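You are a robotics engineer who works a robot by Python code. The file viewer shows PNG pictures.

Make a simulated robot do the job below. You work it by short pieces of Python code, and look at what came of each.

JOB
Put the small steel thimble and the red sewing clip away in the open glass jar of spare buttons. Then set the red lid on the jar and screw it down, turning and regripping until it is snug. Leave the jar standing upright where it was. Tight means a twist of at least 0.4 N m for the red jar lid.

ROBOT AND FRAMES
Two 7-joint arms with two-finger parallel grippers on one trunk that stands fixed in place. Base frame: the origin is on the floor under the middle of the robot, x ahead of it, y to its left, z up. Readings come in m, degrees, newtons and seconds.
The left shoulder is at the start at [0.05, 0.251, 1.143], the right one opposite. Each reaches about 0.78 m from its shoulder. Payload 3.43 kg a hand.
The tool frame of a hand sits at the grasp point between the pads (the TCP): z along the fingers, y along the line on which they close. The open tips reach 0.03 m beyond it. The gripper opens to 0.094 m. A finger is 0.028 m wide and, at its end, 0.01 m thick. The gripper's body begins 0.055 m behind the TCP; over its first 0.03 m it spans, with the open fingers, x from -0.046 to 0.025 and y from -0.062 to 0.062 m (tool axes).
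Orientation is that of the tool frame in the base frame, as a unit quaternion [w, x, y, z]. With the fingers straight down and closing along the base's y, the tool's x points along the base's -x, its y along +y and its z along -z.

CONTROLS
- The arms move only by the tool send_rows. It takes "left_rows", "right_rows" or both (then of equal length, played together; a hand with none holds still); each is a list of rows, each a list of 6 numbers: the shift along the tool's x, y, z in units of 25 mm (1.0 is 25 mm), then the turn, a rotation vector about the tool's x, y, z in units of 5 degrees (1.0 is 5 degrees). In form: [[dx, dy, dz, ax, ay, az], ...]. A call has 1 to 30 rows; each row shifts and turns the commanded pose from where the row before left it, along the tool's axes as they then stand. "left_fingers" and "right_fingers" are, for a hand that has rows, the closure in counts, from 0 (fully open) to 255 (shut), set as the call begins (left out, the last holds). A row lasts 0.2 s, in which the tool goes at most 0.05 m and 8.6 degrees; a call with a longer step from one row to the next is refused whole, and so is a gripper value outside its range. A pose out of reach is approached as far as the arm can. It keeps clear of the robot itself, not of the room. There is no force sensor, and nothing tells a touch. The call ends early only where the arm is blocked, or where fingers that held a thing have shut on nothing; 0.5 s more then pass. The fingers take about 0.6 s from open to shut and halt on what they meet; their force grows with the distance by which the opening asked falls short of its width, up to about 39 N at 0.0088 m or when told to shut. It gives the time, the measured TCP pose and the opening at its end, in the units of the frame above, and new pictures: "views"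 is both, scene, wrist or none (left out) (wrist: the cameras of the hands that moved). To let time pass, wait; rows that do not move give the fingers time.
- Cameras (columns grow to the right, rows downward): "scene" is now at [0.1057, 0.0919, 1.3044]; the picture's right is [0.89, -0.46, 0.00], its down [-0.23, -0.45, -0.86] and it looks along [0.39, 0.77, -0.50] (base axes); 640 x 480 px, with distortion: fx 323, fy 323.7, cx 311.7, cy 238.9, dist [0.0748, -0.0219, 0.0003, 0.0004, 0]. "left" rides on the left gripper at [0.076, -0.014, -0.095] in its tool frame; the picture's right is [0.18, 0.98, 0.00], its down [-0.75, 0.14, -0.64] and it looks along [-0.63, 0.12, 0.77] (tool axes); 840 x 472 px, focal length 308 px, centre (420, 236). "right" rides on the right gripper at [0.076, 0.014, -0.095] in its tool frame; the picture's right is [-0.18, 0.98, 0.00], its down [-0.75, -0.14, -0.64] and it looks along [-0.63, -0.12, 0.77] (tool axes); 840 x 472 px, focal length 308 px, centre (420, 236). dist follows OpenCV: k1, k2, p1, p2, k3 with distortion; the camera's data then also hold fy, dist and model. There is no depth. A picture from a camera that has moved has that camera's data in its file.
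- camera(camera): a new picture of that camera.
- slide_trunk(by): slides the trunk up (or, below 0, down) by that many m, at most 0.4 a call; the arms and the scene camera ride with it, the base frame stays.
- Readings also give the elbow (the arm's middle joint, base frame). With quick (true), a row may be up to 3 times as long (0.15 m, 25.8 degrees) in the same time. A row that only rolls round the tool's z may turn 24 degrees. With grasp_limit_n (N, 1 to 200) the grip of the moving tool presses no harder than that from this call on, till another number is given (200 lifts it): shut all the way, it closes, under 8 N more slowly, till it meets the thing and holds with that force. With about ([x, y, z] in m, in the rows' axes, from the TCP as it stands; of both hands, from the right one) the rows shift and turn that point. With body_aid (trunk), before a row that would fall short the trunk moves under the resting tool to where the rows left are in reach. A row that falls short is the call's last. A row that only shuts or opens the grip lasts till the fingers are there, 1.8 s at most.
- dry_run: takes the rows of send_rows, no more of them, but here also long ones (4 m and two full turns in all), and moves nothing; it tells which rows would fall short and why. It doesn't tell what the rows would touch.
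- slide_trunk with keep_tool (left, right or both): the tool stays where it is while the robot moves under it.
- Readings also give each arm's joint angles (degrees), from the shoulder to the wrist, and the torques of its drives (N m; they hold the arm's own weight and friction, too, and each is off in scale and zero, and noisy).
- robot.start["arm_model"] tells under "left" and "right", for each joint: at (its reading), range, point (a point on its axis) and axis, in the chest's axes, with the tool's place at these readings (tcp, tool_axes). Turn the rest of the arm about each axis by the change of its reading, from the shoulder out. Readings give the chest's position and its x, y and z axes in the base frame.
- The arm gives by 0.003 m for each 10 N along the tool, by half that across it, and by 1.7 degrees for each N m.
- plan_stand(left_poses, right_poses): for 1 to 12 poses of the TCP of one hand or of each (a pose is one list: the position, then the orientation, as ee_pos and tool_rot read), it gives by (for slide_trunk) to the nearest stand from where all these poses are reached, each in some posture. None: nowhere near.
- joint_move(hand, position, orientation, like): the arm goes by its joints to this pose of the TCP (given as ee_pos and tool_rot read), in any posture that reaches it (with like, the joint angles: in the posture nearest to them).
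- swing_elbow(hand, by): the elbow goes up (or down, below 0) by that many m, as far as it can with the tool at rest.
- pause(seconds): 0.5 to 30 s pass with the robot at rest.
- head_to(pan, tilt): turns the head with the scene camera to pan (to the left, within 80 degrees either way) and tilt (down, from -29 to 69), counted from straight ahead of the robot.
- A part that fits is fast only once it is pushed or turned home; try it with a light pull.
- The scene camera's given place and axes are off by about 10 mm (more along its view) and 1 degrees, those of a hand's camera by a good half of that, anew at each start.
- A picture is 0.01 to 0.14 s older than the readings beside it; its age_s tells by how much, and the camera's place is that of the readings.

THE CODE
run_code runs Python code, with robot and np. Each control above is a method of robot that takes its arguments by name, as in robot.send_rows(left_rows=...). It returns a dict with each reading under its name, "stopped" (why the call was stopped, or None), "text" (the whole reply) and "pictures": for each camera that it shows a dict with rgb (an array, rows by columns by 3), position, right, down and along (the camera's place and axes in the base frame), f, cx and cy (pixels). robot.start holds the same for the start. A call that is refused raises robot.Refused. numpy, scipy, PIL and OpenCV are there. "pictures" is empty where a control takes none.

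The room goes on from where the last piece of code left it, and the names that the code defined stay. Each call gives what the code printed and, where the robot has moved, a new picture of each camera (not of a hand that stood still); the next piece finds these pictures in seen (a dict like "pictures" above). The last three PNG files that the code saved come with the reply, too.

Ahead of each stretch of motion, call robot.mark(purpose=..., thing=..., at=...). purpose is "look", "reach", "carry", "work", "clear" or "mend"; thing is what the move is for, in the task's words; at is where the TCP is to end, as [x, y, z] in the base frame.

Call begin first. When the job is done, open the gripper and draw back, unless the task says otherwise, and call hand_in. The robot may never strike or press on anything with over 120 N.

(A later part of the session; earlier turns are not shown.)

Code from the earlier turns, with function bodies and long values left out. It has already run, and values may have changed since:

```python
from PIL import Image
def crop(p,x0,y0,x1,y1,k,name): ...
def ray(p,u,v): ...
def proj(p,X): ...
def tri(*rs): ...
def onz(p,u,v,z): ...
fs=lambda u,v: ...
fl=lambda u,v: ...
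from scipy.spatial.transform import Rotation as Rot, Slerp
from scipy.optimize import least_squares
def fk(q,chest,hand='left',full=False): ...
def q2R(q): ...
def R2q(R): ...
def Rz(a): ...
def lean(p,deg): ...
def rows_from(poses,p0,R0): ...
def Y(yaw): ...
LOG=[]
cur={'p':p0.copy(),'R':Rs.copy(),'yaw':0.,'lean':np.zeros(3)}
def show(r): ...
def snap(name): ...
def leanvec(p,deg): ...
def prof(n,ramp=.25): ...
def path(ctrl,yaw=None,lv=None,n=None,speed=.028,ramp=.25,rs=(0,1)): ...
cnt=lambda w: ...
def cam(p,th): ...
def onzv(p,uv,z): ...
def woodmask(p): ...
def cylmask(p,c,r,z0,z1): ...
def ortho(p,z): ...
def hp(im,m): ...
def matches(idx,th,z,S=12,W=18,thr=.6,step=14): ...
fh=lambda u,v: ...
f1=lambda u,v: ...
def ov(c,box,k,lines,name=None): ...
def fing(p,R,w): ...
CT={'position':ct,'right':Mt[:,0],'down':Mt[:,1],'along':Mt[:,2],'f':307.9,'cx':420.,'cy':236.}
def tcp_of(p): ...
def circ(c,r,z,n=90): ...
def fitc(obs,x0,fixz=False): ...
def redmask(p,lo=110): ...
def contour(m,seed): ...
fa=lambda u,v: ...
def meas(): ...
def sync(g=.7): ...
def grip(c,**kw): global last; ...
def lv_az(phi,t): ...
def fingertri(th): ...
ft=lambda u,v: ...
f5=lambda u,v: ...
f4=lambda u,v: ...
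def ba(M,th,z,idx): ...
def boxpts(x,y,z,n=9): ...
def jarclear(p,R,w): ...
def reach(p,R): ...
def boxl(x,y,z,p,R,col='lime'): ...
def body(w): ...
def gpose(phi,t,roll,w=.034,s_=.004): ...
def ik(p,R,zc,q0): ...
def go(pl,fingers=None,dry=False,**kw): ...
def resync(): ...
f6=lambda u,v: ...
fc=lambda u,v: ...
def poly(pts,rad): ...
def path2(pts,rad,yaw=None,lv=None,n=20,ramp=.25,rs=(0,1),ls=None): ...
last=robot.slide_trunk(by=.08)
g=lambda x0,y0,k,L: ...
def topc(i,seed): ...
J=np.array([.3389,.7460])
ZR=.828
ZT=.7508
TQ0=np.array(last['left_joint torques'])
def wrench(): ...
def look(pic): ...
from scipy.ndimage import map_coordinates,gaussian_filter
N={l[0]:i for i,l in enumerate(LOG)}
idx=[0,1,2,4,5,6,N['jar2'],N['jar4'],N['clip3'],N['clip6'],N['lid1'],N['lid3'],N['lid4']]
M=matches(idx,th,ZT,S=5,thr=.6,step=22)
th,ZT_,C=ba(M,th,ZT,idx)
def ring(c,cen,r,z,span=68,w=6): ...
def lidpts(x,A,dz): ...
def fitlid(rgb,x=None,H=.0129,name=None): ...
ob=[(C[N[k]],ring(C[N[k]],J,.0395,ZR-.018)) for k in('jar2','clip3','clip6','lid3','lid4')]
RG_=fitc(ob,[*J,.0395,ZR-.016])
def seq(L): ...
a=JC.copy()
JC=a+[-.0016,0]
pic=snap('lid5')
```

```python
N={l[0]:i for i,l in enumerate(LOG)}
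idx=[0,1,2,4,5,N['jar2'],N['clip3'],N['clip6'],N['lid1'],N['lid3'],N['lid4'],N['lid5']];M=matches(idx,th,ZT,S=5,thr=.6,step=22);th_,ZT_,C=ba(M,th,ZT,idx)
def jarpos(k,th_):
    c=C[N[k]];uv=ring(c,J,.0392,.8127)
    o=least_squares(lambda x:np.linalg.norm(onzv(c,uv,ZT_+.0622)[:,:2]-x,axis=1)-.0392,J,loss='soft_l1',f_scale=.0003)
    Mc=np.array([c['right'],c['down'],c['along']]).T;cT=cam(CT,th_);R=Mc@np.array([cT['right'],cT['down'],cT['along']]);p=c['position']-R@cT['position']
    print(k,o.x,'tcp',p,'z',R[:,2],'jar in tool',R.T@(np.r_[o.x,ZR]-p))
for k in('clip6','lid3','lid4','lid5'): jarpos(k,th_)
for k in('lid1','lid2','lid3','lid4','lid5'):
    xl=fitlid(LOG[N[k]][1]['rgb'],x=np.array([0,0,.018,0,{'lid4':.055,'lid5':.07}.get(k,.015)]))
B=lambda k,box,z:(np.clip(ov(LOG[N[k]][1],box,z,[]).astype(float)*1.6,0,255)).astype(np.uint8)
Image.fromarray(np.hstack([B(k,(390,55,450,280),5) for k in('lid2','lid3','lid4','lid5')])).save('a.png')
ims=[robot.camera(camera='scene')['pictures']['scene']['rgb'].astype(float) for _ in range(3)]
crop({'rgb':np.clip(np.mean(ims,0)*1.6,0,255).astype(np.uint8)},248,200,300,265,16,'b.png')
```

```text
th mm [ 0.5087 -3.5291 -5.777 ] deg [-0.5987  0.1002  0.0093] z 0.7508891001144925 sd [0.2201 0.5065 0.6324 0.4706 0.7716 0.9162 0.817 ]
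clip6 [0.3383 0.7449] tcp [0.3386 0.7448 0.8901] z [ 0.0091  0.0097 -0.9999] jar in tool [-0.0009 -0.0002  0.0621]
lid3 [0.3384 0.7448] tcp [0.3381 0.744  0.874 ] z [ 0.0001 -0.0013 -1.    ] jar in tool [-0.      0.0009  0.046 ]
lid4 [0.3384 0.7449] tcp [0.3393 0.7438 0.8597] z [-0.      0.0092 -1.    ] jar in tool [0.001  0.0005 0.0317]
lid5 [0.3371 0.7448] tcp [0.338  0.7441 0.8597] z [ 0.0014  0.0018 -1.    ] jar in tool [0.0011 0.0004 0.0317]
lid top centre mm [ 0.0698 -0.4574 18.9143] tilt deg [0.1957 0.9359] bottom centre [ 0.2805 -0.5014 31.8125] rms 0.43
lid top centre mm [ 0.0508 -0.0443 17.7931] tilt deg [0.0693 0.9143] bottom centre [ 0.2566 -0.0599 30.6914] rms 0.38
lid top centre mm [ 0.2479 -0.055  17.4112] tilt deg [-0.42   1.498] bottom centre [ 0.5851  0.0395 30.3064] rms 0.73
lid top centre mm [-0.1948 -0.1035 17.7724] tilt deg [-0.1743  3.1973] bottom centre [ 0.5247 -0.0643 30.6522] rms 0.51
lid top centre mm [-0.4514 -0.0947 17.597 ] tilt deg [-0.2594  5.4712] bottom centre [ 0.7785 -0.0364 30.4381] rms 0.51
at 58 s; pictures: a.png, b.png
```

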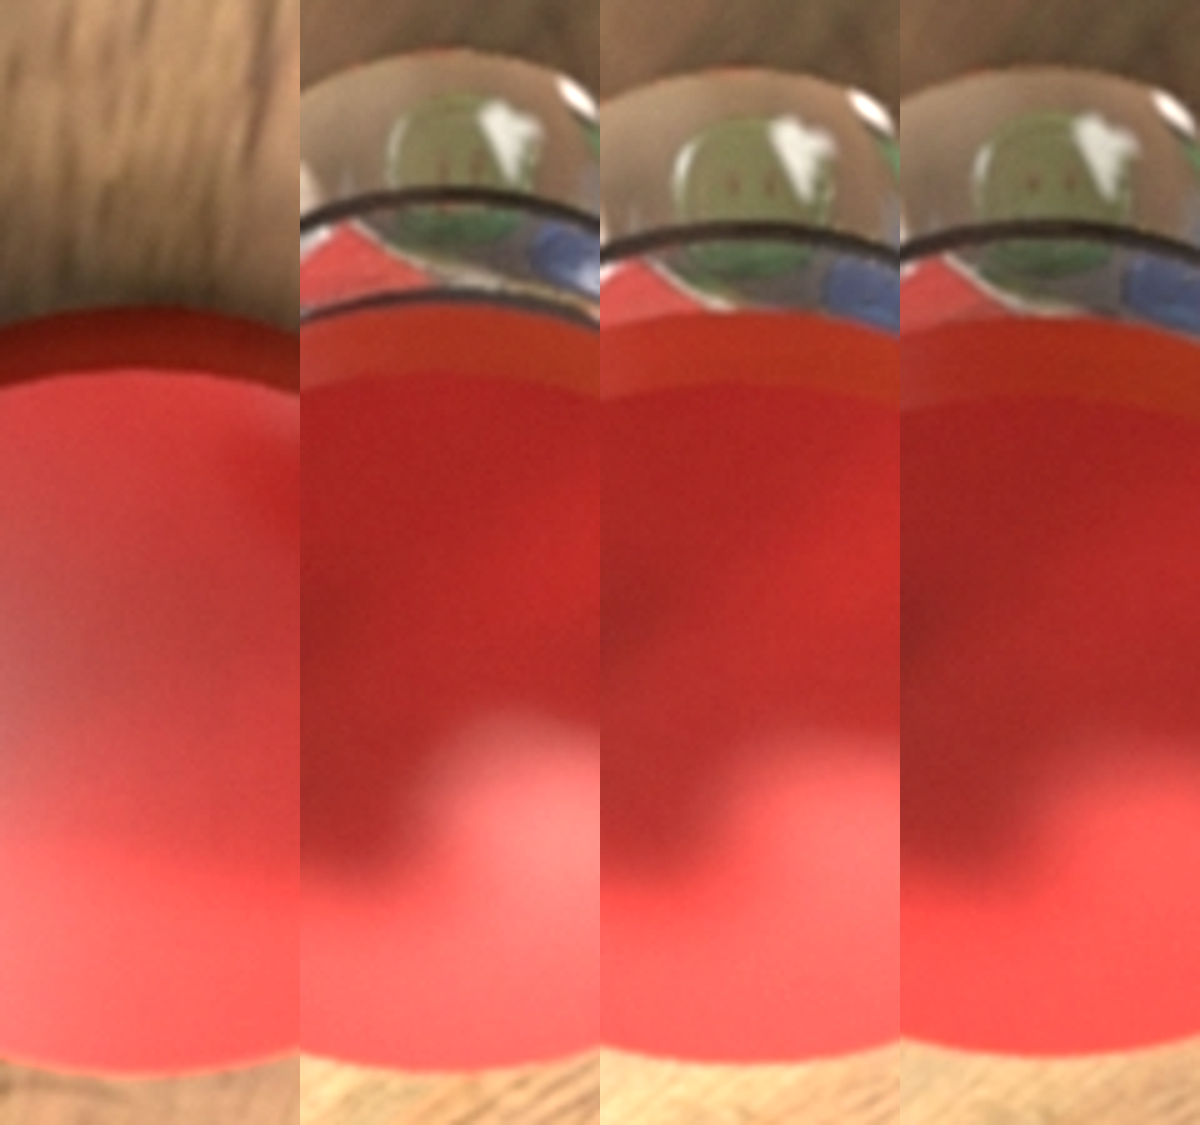

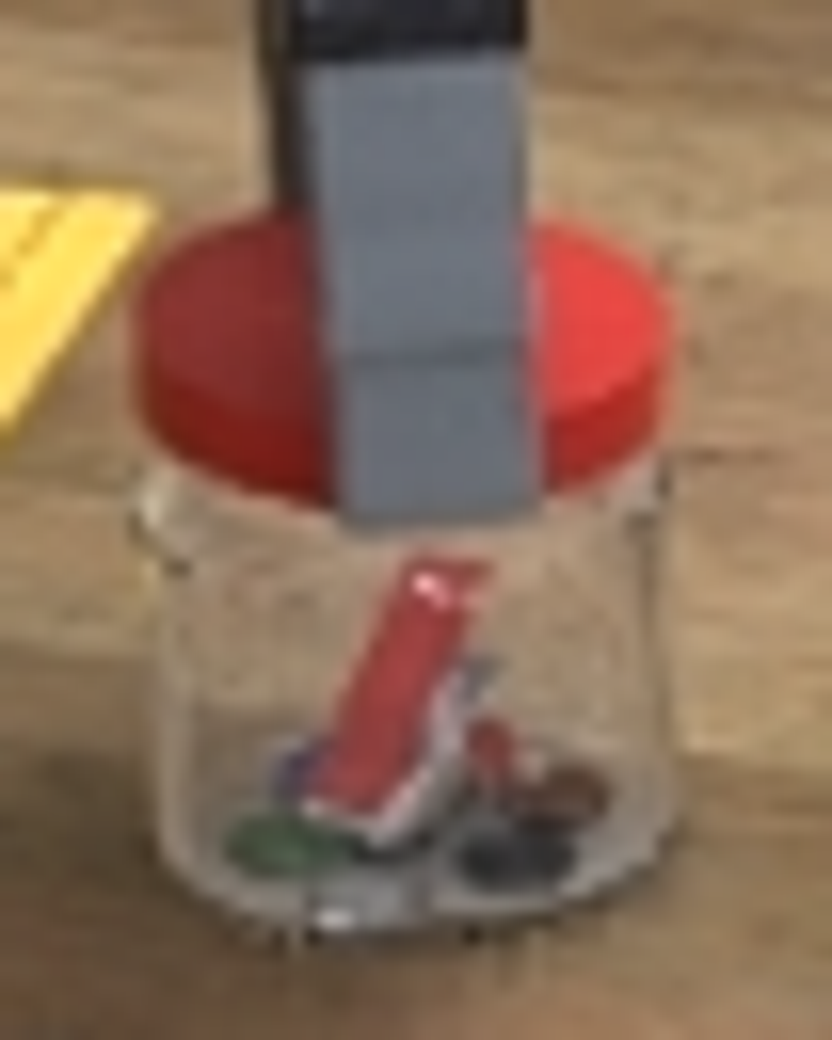

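```python
robot.mark(purpose='mend',thing='red lid',at=[J[0]-.003,J[1],.855])
xt=Y(345)[:2,0];yt=Y(345)[:2,1]
a=JC.copy();JC=a+xt*.0036+yt*.0005
go(seq([([*a,.8575],345),([*a,.8605],345),([*a,.8615],345),([*(a*.85+JC*.15),.8615],345),([*(a*.5+JC*.5),.8615],345),([*(a*.15+JC*.85),.8615],345),([*JC,.8615],345)]))
pic=snap('lid6');sync(0);look(pic);xl=fitlid(pic['rgb'],xl)
def locate(*ks):
    global N,C,ZT_
    N={l[0]:i for i,l in enumerate(LOG)}
    idx=[0,2,4,5,N['jar2'],N['clip6'],N['lid1'],N['lid3']]+[N[k] for k in ks];M=matches(idx,th,ZT,S=5,thr=.6,step=22);th_,ZT_,C=ba(M,th,ZT,idx)
    for k in('lid3',)+ks: jarpos(k,th_)
locate('lid5','lid6')
```

```text
7 every row is in reach
{'stopped': None, 'clock': 59.4, 'left_ee_pos': [0.3352, 0.7463, 0.8607], 'left_tool_rot': [0.001, 0.129, 0.992, -0.001], 'left_opening': 0.0777, 'left_joint angles': [-51.6, 120.1, -14.7, 32.9, -19.1, 77.1, 110.4], 'left_joint torques': [7.83, 8.59, 1.63, -5.1, -0.15, 0.17, -0.23], 'left_elbow': [0.1755, 0.5108, 1.0984], "left joints allow a turn about the tool's z of": [290.0, -70.0], 'chest position': [-0.0005, 0.0005, 1.0215]}
err mm [ 0.4479 -1.1147 -0.8   ] deg [-0.1285 -0.0986  0.1816]
meas [0.3348 0.7471 0.8609] off mm [ 0.0946 -0.3469 -0.5723] deg [-0.0974 -0.0838  0.1683]
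lid top centre mm [-0.4661 -0.1175 17.6531] tilt deg [-0.3822  5.4533] bottom centre [ 0.7598 -0.0316 30.4945] rms 0.52
th mm [ 0.3878 -3.7049 -5.8411] deg [-0.6065  0.0604  0.0681] z 0.7507581498395917 sd [0.2371 0.5179 0.6399 0.5286 0.9128 1.0893 0.8329]
lid3 [0.3385 0.7451] tcp [0.3383 0.7445 0.8741] z [-0.0001 -0.0014 -1.    ] jar in tool [0.     0.0007 0.0461]
lid5 [0.3371 0.7451] tcp [0.3382 0.7446 0.8598] z [ 0.0012  0.0017 -1.    ] jar in tool [0.0012 0.0002 0.0318]
lid6 [0.3377 0.7473] tcp [0.3343 0.7463 0.8614] z [ 0.0015 -0.0011 -1.    ] jar in tool [-0.0029  0.0019  0.0334]
at 59 s; pictures: scene, left, a.png, b.png
```

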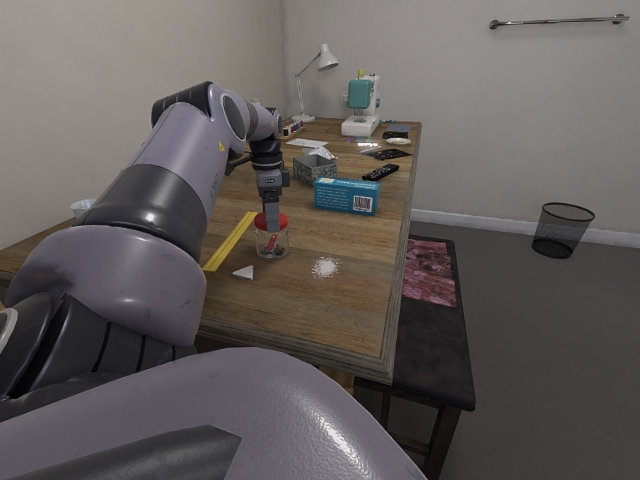

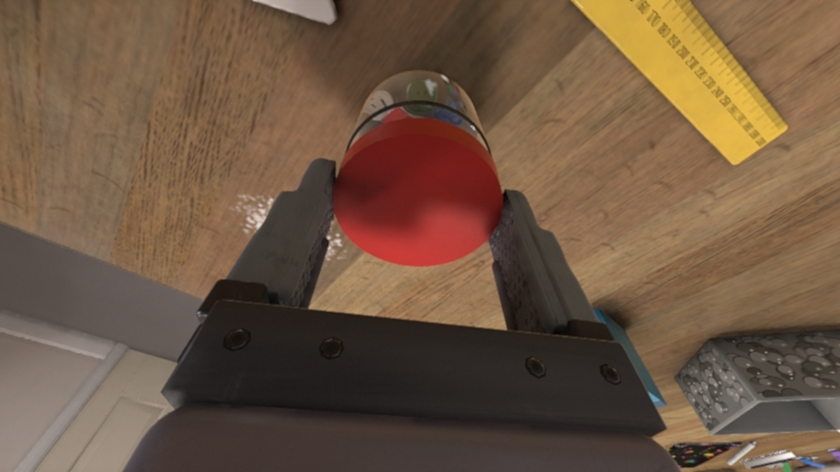

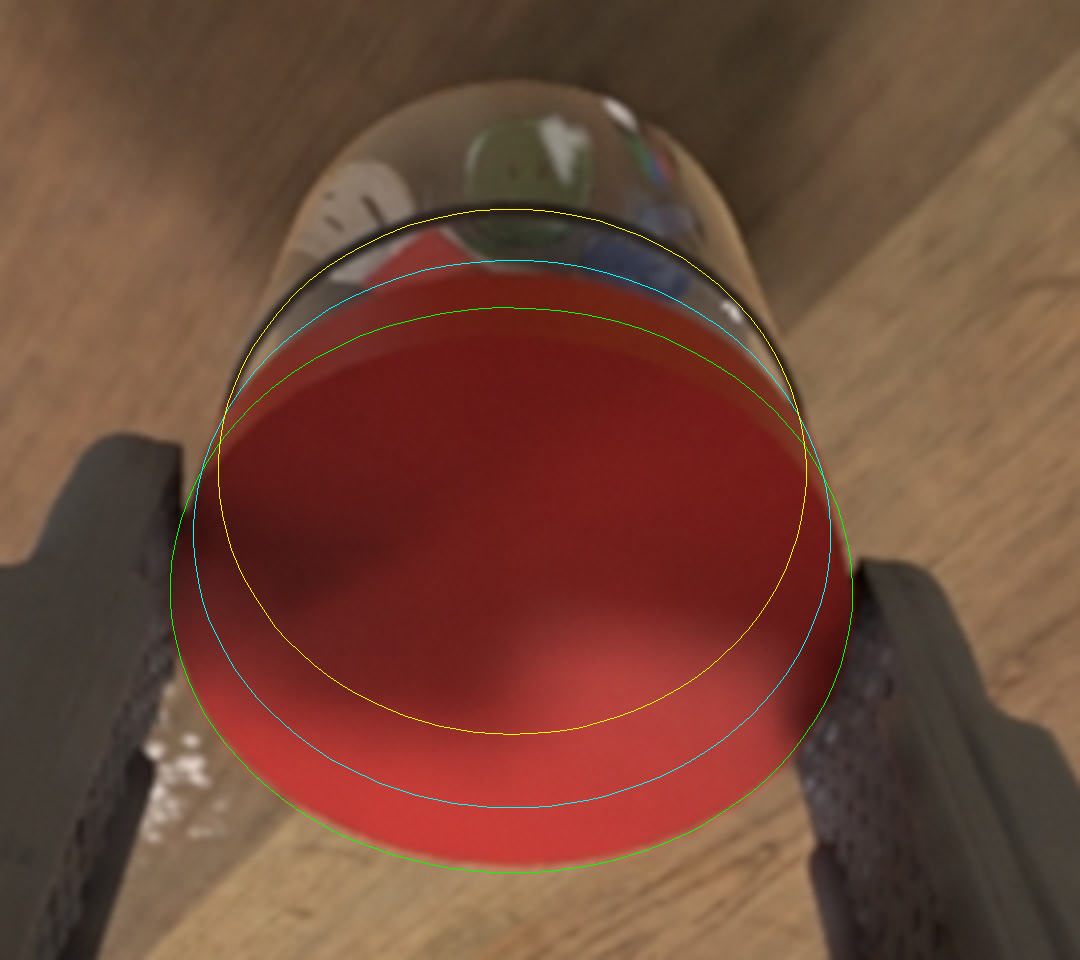

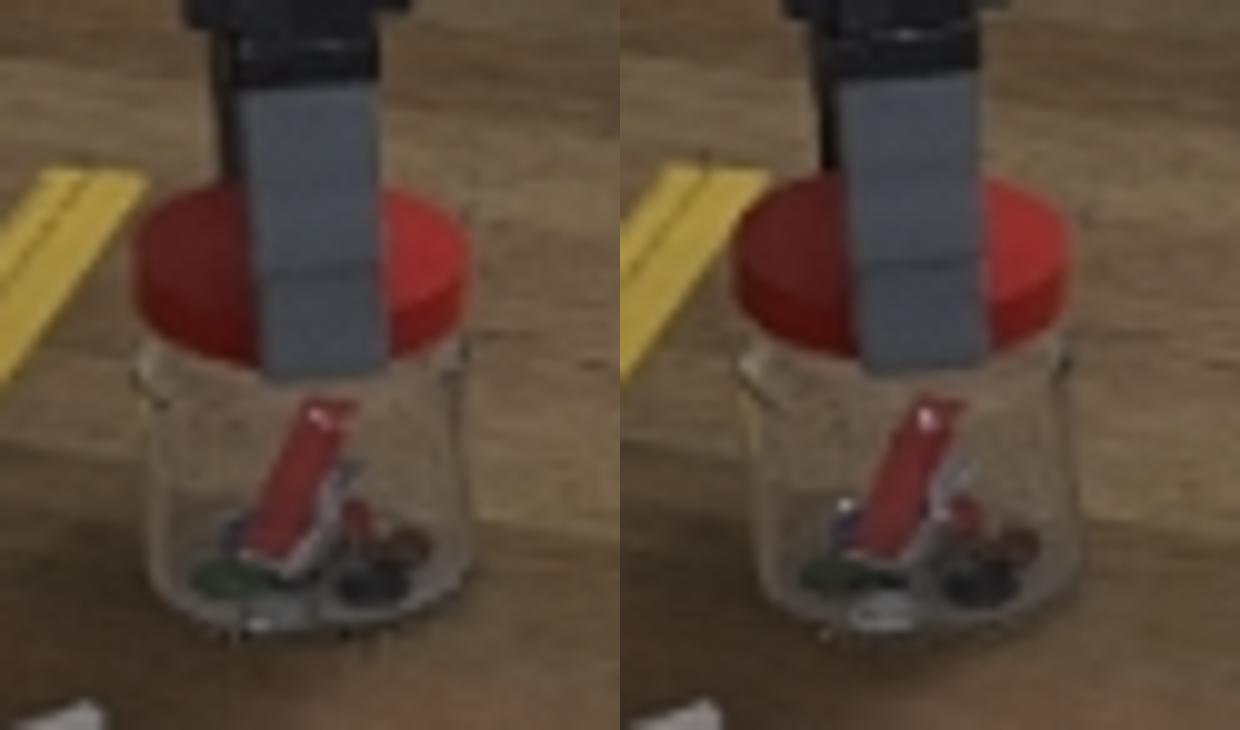

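```python
def jarpos(k,th_):
    c=C[N[k]];Mc=np.array([c['right'],c['down'],c['along']]).T;cT=cam(CT,th_);R=Mc@np.array([cT['right'],cT['down'],cT['along']]);p=c['position']-R@cT['position']
    x=(p+.032*R[:,2])[:2]
    for w in(6,3):
        uv=ring(c,x,.0392,ZT_+.0622,w=w,span=62)
        o=least_squares(lambda x:np.linalg.norm(onzv(c,uv,ZT_+.0622)[:,:2]-x,axis=1)-.0392,x,loss='soft_l1',f_scale=.0002);x=o.x
    print(k,o.x,round(o.fun.std()*1000,2),'tcp',p,'z',R[:,2],'jar in tool',R.T@(np.r_[o.x,ZR]-p));return x
locate('lid4','lid5','lid6')
Image.fromarray(np.vstack([B(k,(320,60,520,180),5) for k in('lid5','lid6')])).save('a.png')
```

```text
th mm [ 0.4635 -3.5861 -5.8017] deg [-0.5994  0.0527  0.0549] z 0.7508780875713233 sd [0.2253 0.5141 0.6355 0.5011 0.8829 1.0491 0.8265]
lid3 [0.3385 0.745 ] 0.06 tcp [0.3383 0.7443 0.8741] z [ 0.     -0.0012 -1.    ] jar in tool [-0.      0.0008  0.0461]
lid4 [0.3385 0.745 ] 0.06 tcp [0.3394 0.7441 0.8597] z [-0.0002  0.0094 -1.    ] jar in tool [0.001  0.0003 0.0317]
lid5 [0.3372 0.745 ] 0.08 tcp [0.3382 0.7444 0.8598] z [ 0.0013  0.002  -1.    ] jar in tool [0.0011 0.0003 0.0318]
lid6 [0.3345 0.746 ] 0.06 tcp [0.3343 0.7461 0.8613] z [ 0.0017 -0.0008 -1.    ] jar in tool [-0.0001 -0.      0.0333]
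at 59 s; pictures: a.png
```

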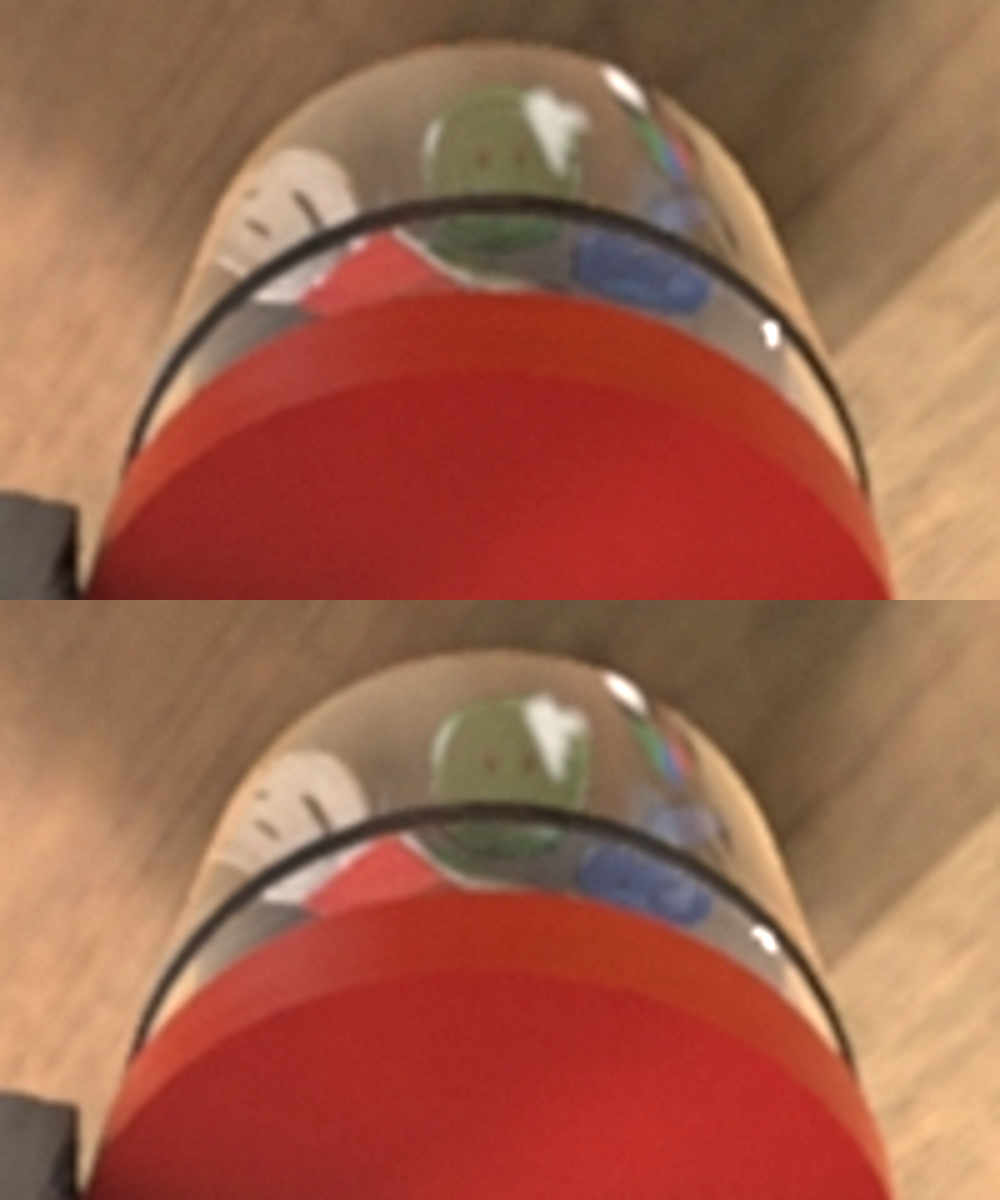

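```python
piv=np.array([-.036,0,.0353]);R0_=Y(345);W=cur['p']+R0_@piv;poses=[]
for f in prof(7,.4):
    lv=-np.radians(4.5*f)*R0_[:,1];R=Rot.from_rotvec(lv).as_matrix()@R0_
    poses.append((W+np.r_[xt*.001*f,0]-R@piv,R))
pe=poses[-1][0]
for dz in(.001,.0028,.0045,.0055): poses.append((pe-[0,0,dz],R))
print(pe,poses[-1][0],R[:,0])
go((poses,345,lv));pic=snap('lid7');sync(0);look(pic);xl=fitlid(pic['rgb'],xl);locate('lid6','lid7')
print(np.array(last['left_joint torques'])-TQ0)
```

```text
[0.3312 0.7484 0.8586] [0.3312 0.7484 0.8531] [-0.9629  0.258  -0.0785]
11 every row is in reach
{'stopped': None, 'clock': 61.8, 'left_ee_pos': [0.3315, 0.7477, 0.8542], 'left_tool_rot': [0.039, 0.129, 0.991, -0.005], 'left_opening': 0.0777, 'left_joint angles': [-45.5, 117.6, -16.5, 37.4, -19.6, 73.1, 109.6], 'left_joint torques': [6.09, 9.39, 1.99, -3.5, 0.03, 0.15, -0.25], 'left_elbow': [0.1609, 0.5163, 1.102], "left joints allow a turn about the tool's z of": [290.0, -70.0], 'chest position': [-0.0006, 0.0003, 1.0215]}
err mm [ 0.2819 -0.6616  1.1333] deg [ 0.0068 -0.0082  0.1672]
meas [0.3305 0.748  0.8539] off mm [-0.7642 -0.3737  0.8618] deg [-0.0036 -0.0037  0.1815]
lid top centre mm [-0.2827 -0.0817 17.328 ] tilt deg [-0.3437  5.7006] bottom centre [ 0.9987 -0.0044 30.164 ] rms 0.69
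th mm [ 0.2179 -3.8789 -5.8316] deg [-0.6077  0.0799  0.0721] z 0.7504077733206644 sd [0.2366 0.5142 0.6288 0.5265 0.9101 1.071  0.8188]
lid3 [0.3383 0.7454] 0.05 tcp [0.3383 0.7448 0.874 ] z [-0.0001 -0.0017 -1.    ] jar in tool [0.0001 0.0006 0.046 ]
lid6 [0.3343 0.7464] 0.06 tcp [0.3343 0.7466 0.8613] z [ 0.0014 -0.0014 -1.    ] jar in tool [-0.     -0.0002  0.0333]
lid7 [0.3324 0.747 ] 0.09 tcp [0.3298 0.7477 0.8549] z [ 0.0765 -0.018  -0.9969] jar in tool [-0.0006 -0.      0.027 ]
[-2.76  0.28  0.77  1.01  0.11  0.11 -0.08]
at 62 s; pictures: scene, left, a.png, b.png
```

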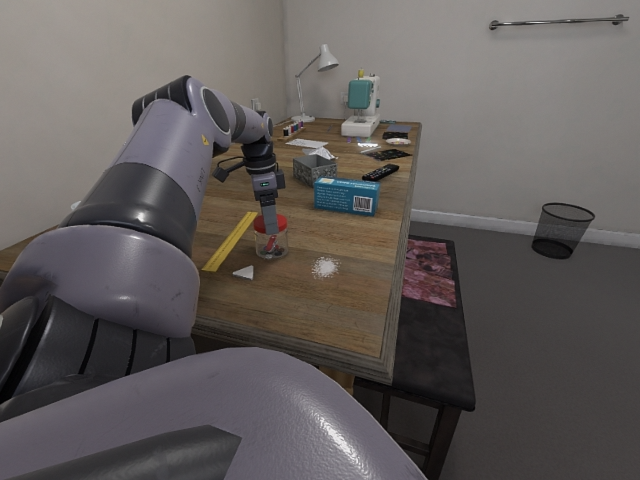

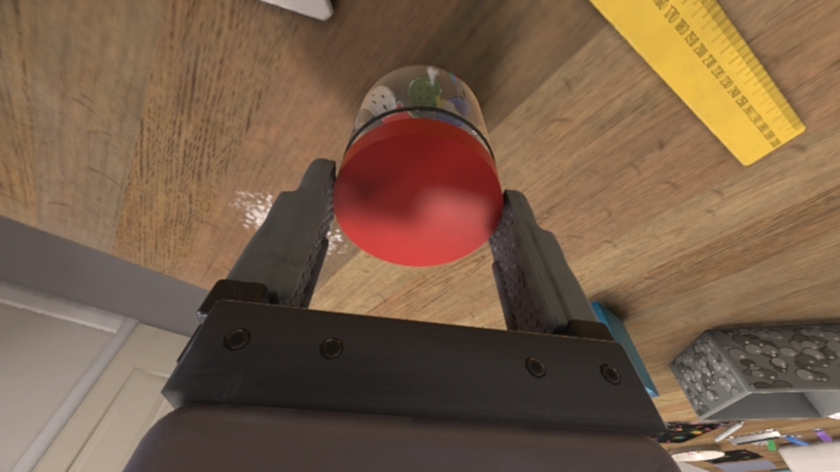

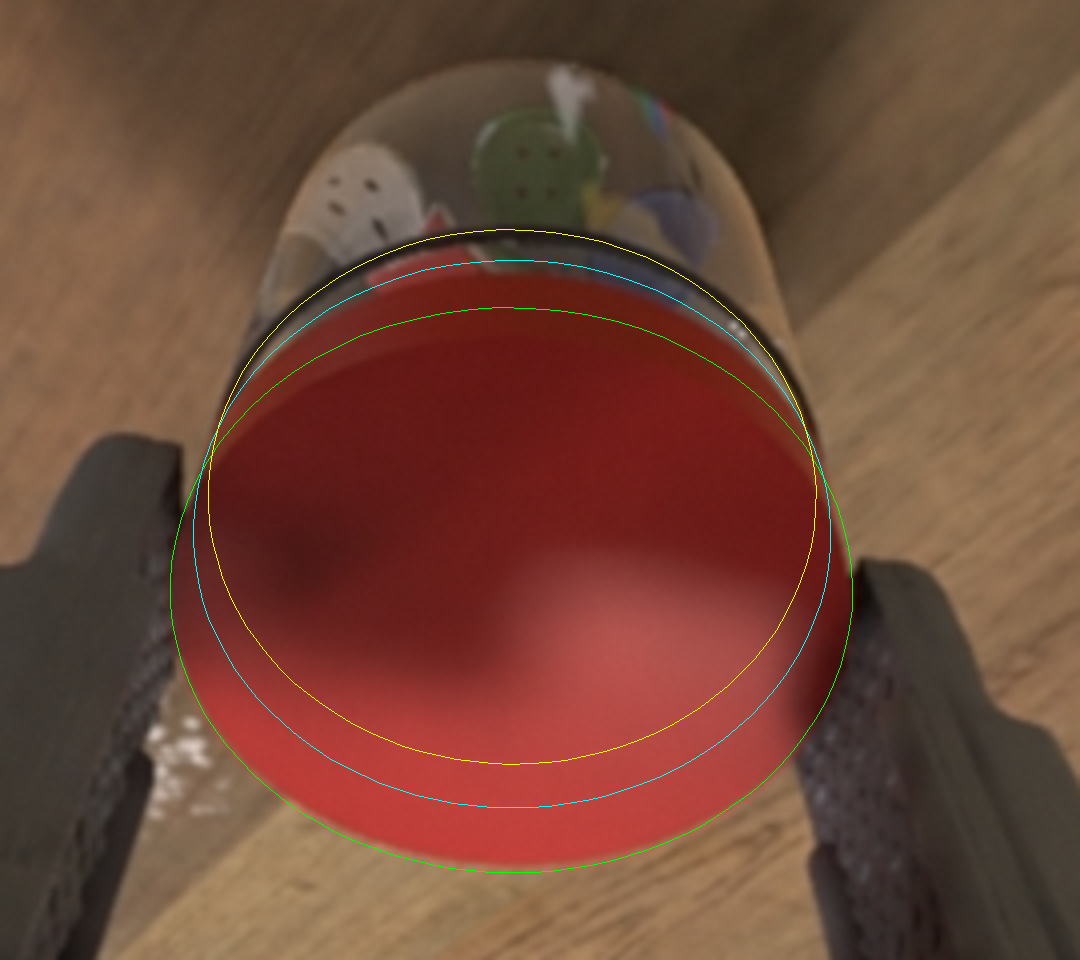

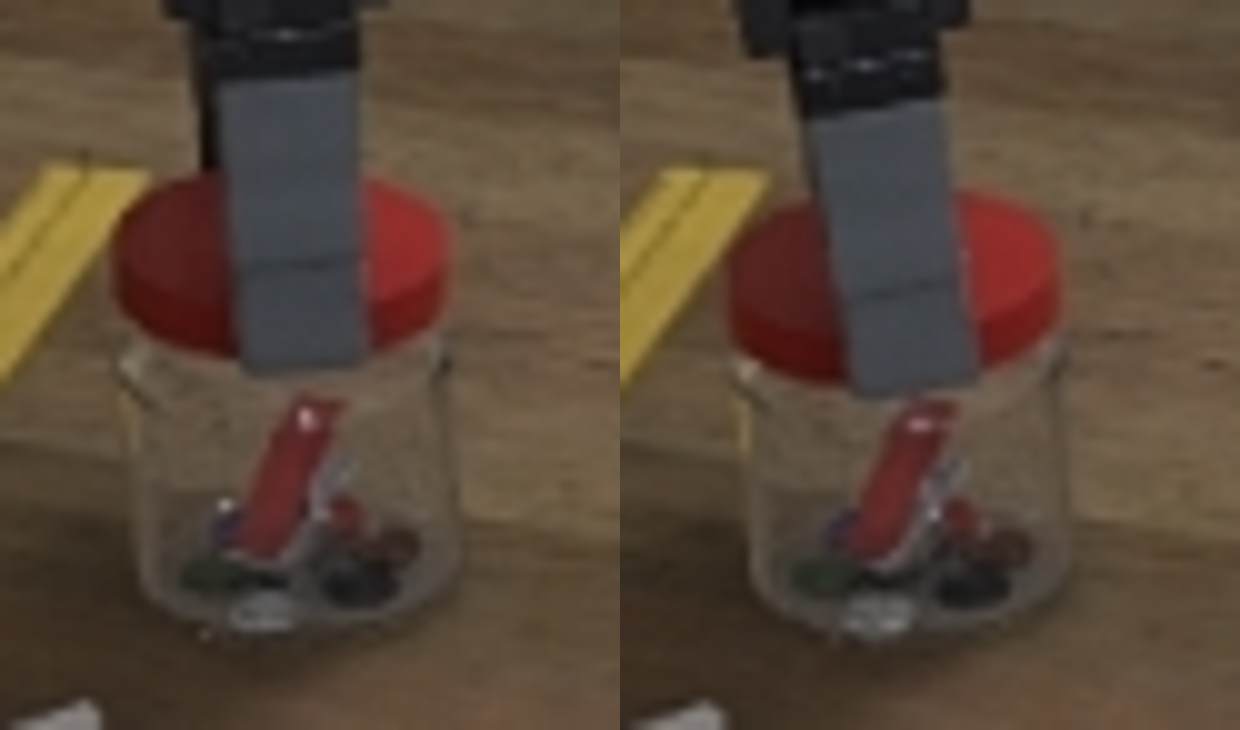

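```python
JC=np.array([.3329,.7478])
robot.mark(purpose='reach',thing='red lid',at=[*JC,.8545])
grip(cnt(.089))
assert last['left_opening']>.085
go(path([[*JC,.8545]],yaw=392,lv=[0,0,0],n=9,ramp=.3));pic=snap('lid8');sync(0);look(pic);xl=fitlid(pic['rgb']);locate('lid7','lid8')
print(np.array(last['left_joint torques'])-TQ0)
```

```text
{'stopped': None, 'clock': 62.7, 'left_ee_pos': [0.3315, 0.7478, 0.8533], 'left_tool_rot': [0.039, 0.13, 0.991, -0.005], 'left_opening': 0.0886, 'left_joint angles': [-46.3, 117.6, -16.0, 37.0, -19.4, 73.2, 109.5], 'left_joint torques': [7.99, 10.58, 1.64, -4.18, -0.07, -0.01, -0.14], 'left_elbow': [0.159, 0.5177, 1.0991], "left joints allow a turn about the tool's z of": [290.0, -70.0], 'chest position': [-0.0005, 0.0005, 1.0215]}
9 every row is in reach
{'stopped': None, 'clock': 64.8, 'left_ee_pos': [0.3332, 0.7487, 0.8537], 'left_tool_rot': [0.0, -0.279, 0.96, 0.001], 'left_opening': 0.0886, 'left_joint angles': [-53.4, 121.7, -20.7, 33.5, -11.4, 75.4, 155.3], 'left_joint torques': [8.97, 9.21, 0.71, -4.64, -0.14, 0.04, -0.17], 'left_elbow': [0.1833, 0.5064, 1.0968], "left joints allow a turn about the tool's z of": [330.0, -20.0], 'chest position': [-0.0005, 0.0006, 1.0215]}
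err mm [ 0.3  0.9 -0.8] deg [0.1102 0.0316 0.4104]
meas [0.3326 0.7485 0.8531] off mm [-0.3284  0.735  -1.3774] deg [0.0212 0.0442 0.3567]
lid top centre mm [ 0.619  -0.3393 16.1251] tilt deg [0.2193 1.8881] bottom centre [ 1.044  -0.3887 29.018 ] rms 1.12
th mm [ 0.5201 -3.8269 -5.9564] deg [-0.6279  0.0141  0.0983] z 0.7504917609843506 sd [0.2229 0.5102 0.6272 0.5265 0.8974 1.0608 0.8197]
lid3 [0.3384 0.7453] 0.05 tcp [0.3384 0.7447 0.8738] z [-0.0002 -0.0013 -1.    ] jar in tool [0.0001 0.0007 0.0458]
lid7 [0.3325 0.747 ] 0.09 tcp [0.33   0.7475 0.8547] z [ 0.0763 -0.0176 -0.9969] jar in tool [-0.0005  0.0001  0.0268]
lid8 [0.3328 0.7471] 0.1 tcp [0.332  0.7475 0.8538] z [ 0.0017 -0.0021 -1.    ] jar in tool [-0.0005 -0.0007  0.0258]
[ 0.12  0.1  -0.51 -0.13 -0.06  0.    0.  ]
at 65 s; pictures: scene, left, a.png, b.png
```

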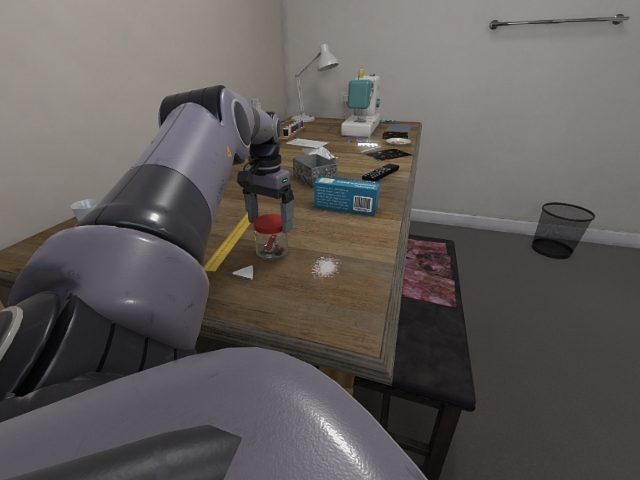

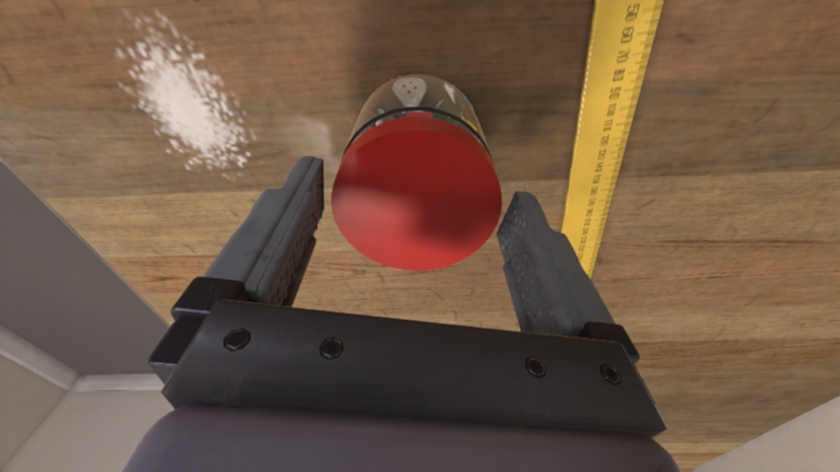

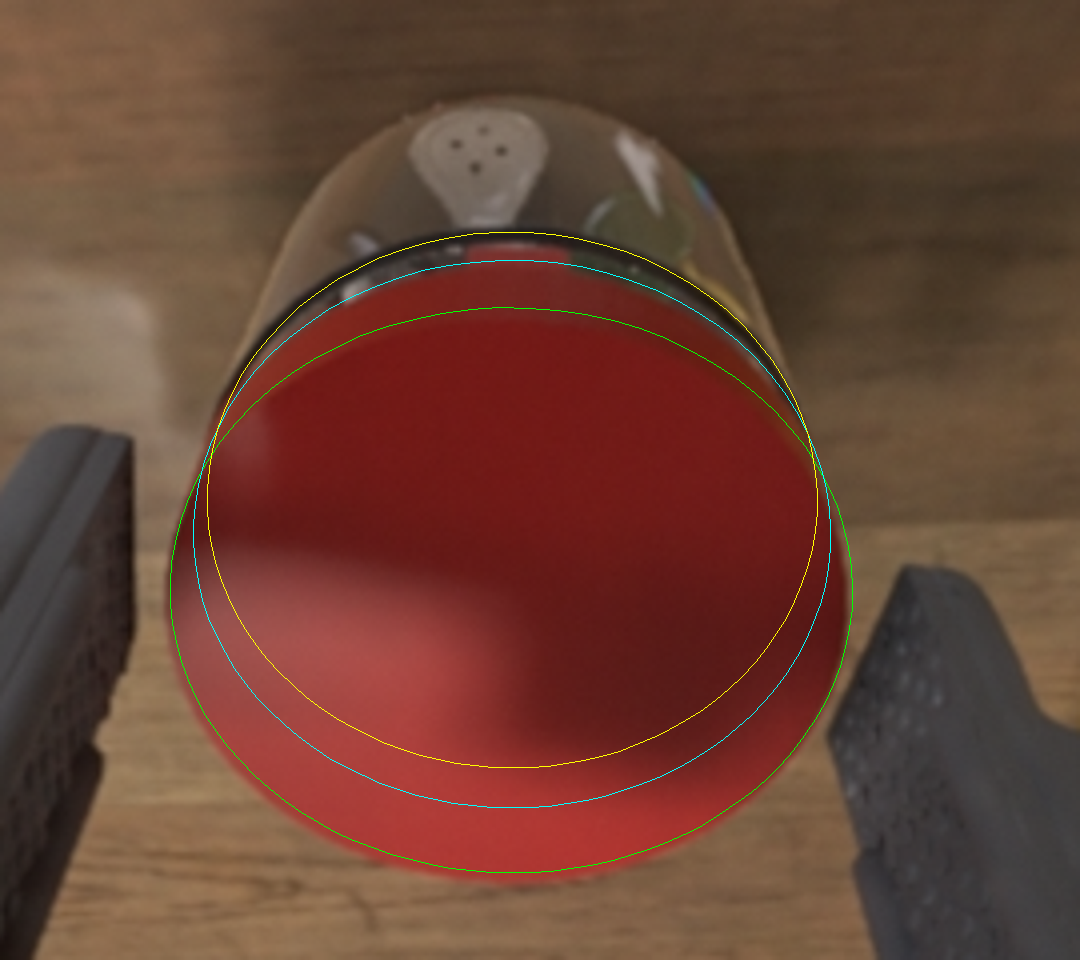

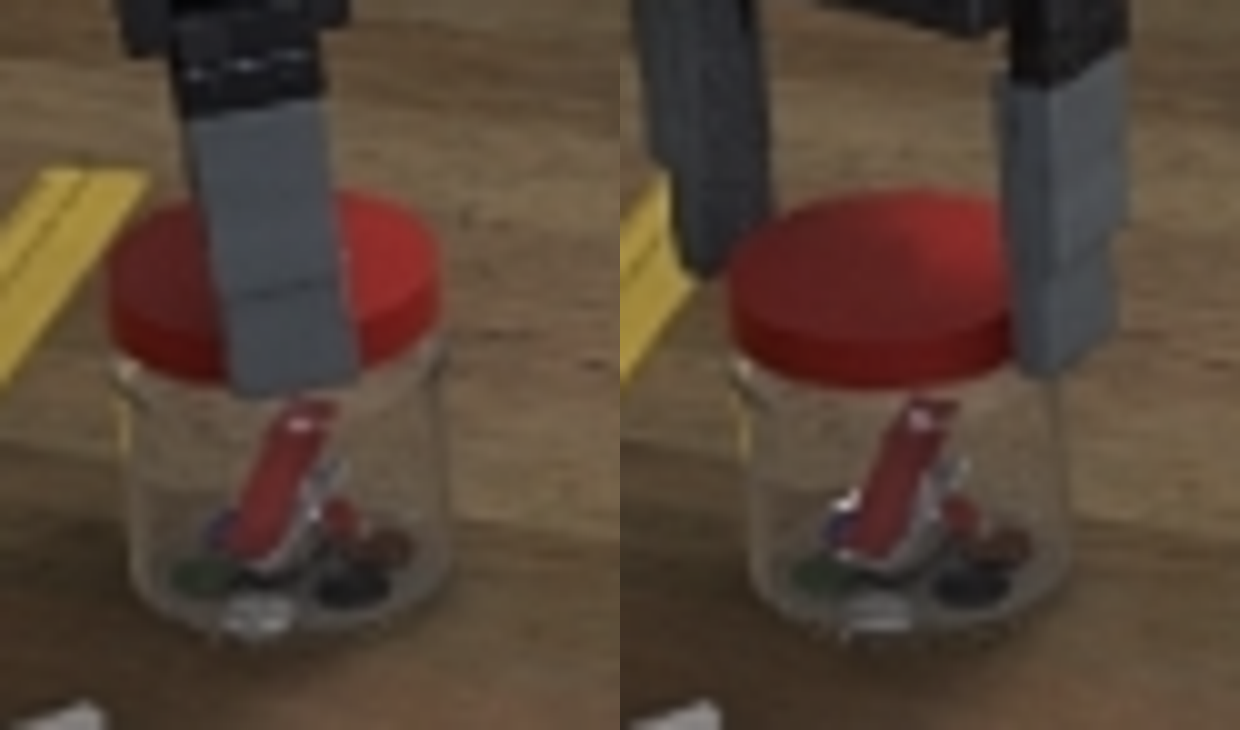

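```python
TQ0=np.array([8.6,9.4,1.1,-4.5,-.1,.03,-.17])
def wrench():
    X,RT,P,A=fk(last['left_joint angles'],np.array(last['chest position']),full=True);X=X+.026*RT[:,2]
    Jm=np.hstack([np.cross(A,X-P),A]);d=np.array(last['left_joint torques'])-TQ0
    w=1/np.array([.7,.7,.4,.4,.08,.08,.03]);F=np.linalg.lstsq(np.vstack([Jm*w[:,None],np.diag([.1,.1,0,2,2,0])]),np.r_[d*w,np.zeros(6)],rcond=None)[0]
    print('hand exerts F',F[:3].round(1),'M',F[3:].round(2),'dq7 torque',round(d[6],2));return F
robot.mark(purpose='work',thing='red lid',at=[*JC,.851])
grip(255,grasp_limit_n=200)
def turn(dyaw,z1,n,pre=0,zpre=None,ramp=.3):
    z0=cur['p'][2];y0=cur['yaw'];L=[]
    if pre:
        L+=[([*(cur['p'][:2]*(1-f)+JC*f),z0+(zpre-z0)*f],y0) for f in prof(pre,.4)];z0=zpre
    L+=[([*JC,z0+(z1-z0)*f],y0+dyaw*f) for f in prof(n,ramp)]
    return seq(L)
go(turn(-90,.8435,15,pre=3,zpre=.8455,ramp=.25));pic=snap('scr1');sync(0);wrench();look(pic);xl=fitlid(pic['rgb'],xl)
```

```text
{'stopped': None, 'clock': 65.9, 'left_ee_pos': [0.3334, 0.7486, 0.8539], 'left_tool_rot': [0.0, -0.276, 0.961, -0.001], 'left_opening': 0.0773, 'left_joint angles': [-53.4, 121.7, -20.6, 33.5, -11.5, 75.4, 155.0], 'left_joint torques': [8.38, 8.79, 1.29, -4.89, -0.06, 0.13, -0.18], 'left_elbow': [0.1833, 0.5064, 1.0968], "left joints allow a turn about the tool's z of": [330.0, -20.0], 'chest position': [-0.0005, 0.0005, 1.0215]}
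18 every row is in reach
{'stopped': None, 'clock': 69.9, 'left_ee_pos': [0.3345, 0.7466, 0.8532], 'left_tool_rot': [0.002, 0.484, 0.875, 0.003], 'left_opening': 0.0773, 'left_joint angles': [-52.4, 118.0, -8.5, 33.2, -25.2, 76.4, 69.0], 'left_joint torques': [3.27, 4.32, 0.44, 0.15, -0.27, 0.24, -0.32], 'left_elbow': [0.1711, 0.5162, 1.0909], "left joints allow a turn about the tool's z of": [250.0, -110.0], 'chest position': [0.0002, -0.0014, 1.0228]}
err mm [ 1.6 -1.2  9.7] deg [ 0.1896 -0.3671  0.1023]
meas [0.3345 0.7469 0.8522] off mm [ 1.5795 -0.8696  8.7325] deg [ 0.1105 -0.2455  0.086 ]
hand exerts F [  0.1  -0.8 -17. ] M [ 0.09  0.22 -0.15] dq7 torque -0.15
lid top centre mm [ 0.5391  0.0033 15.7066] tilt deg [0.2613 2.2606] bottom centre [ 1.0479 -0.0555 28.5964] rms 0.99
at 70 s; pictures: scene, left, a.png, b.png
```

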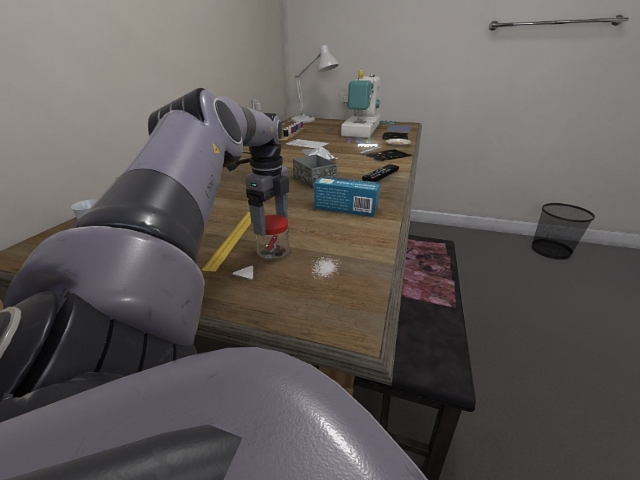

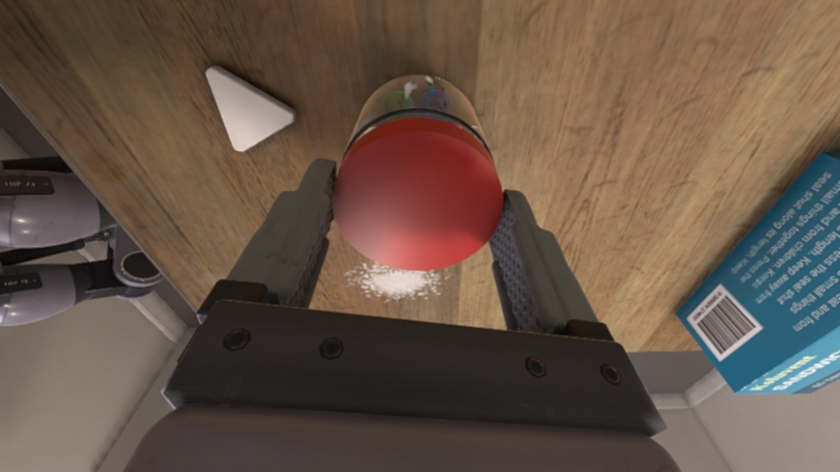

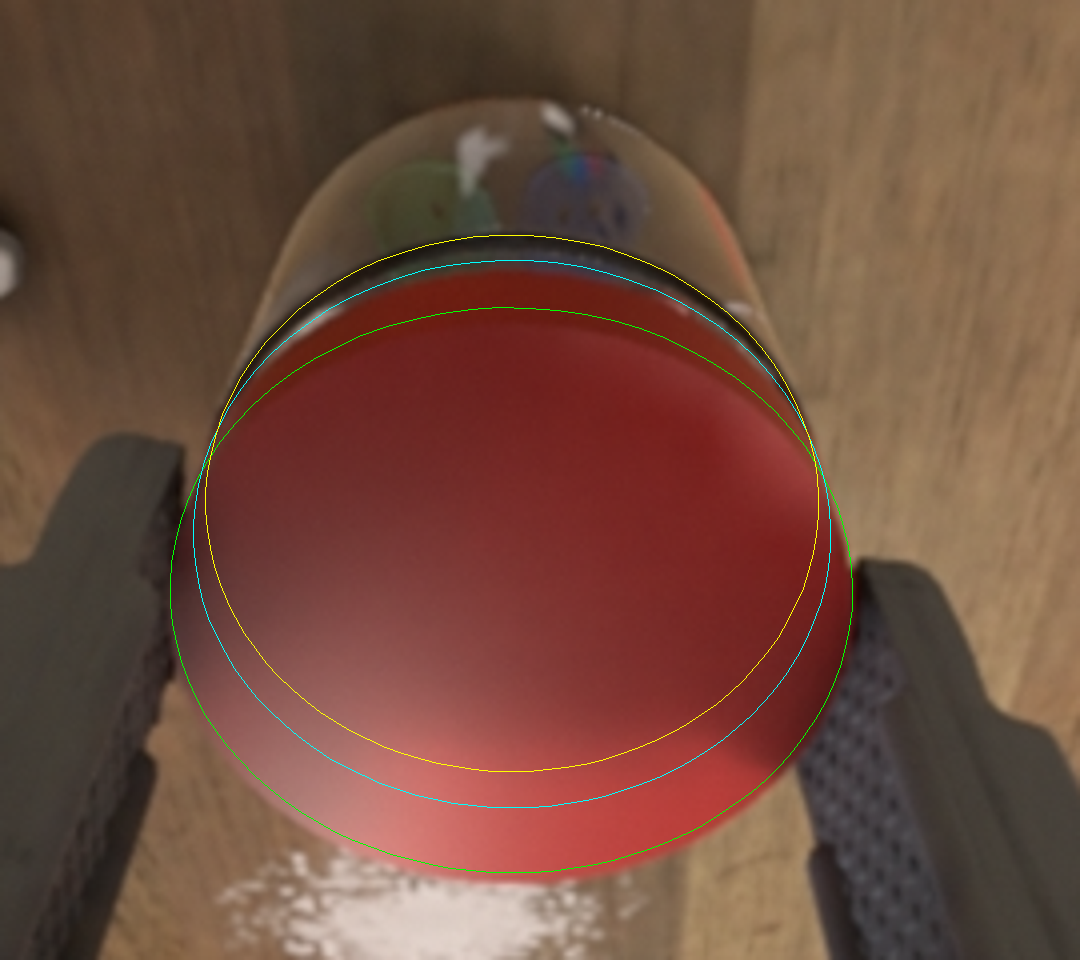

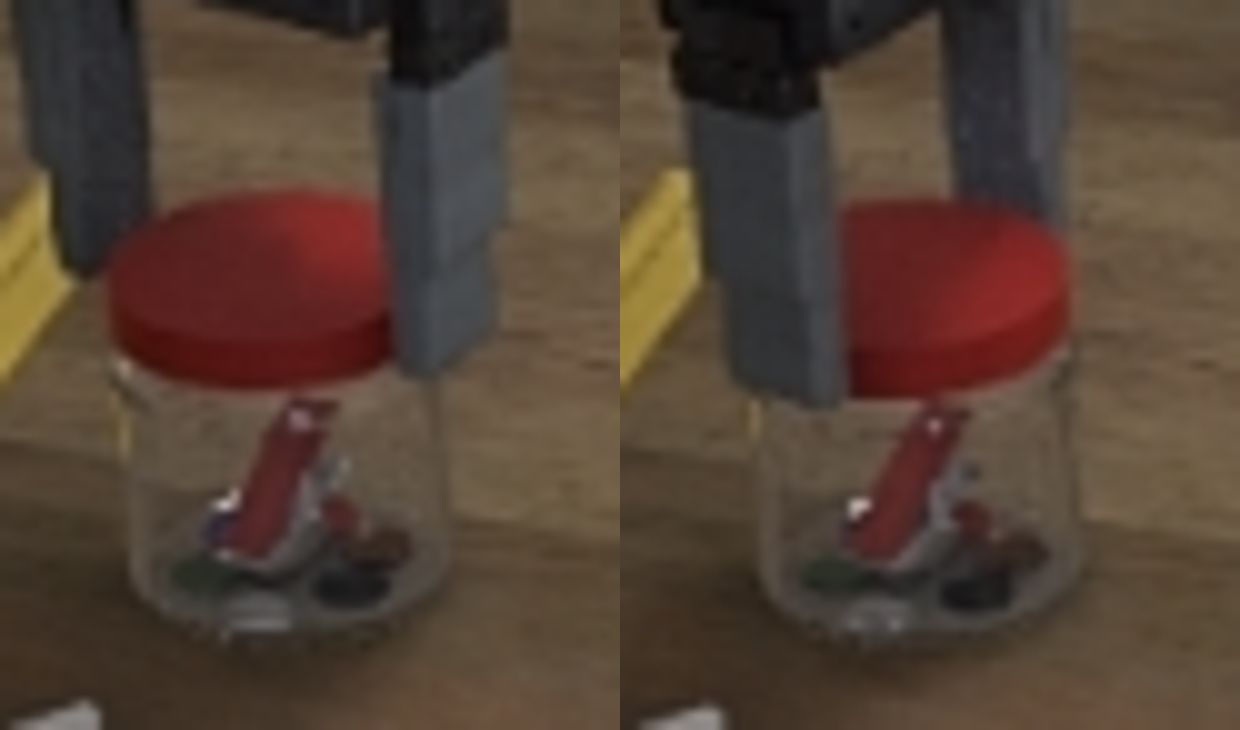

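```python
go(turn(-160,.840,25,ramp=.2));pic=snap('scr2');sync(0);wrench();look(pic);xl=fitlid(pic['rgb'],xl)
```

```text
25 every row is in reach
{'stopped': None, 'clock': 75.1, 'left_ee_pos': [0.3346, 0.7466, 0.852], 'left_tool_rot': [0.001, 0.946, -0.324, 0.004], 'left_opening': 0.0773, 'left_joint angles': [-53.8, 112.9, 9.7, 32.3, -42.5, 79.5, -87.0], 'left_joint torques': [1.08, 3.06, 0.49, 0.45, -0.4, -0.15, -0.38], 'left_elbow': [0.159, 0.5259, 1.0762], "left joints allow a turn about the tool's z of": [80.0, -270.0], 'chest position': [-0.0, -0.0018, 1.0228]}
err mm [ 1.7 -1.2 12. ] deg [-0.2576 -0.3961  0.1879]
meas [0.3353 0.7464 0.8503] off mm [ 2.406  -1.4463 10.2797] deg [-0.2963 -0.4527  0.1975]
hand exerts F [  1.9   0.1 -22.5] M [ 0.23  0.4  -0.21] dq7 torque -0.21
lid top centre mm [ 0.5983 -0.3022 15.8443] tilt deg [0.0475 1.4743] bottom centre [ 0.9302 -0.3129 28.7401] rms 0.84
at 75 s; pictures: scene, left, a.png, b.png
```

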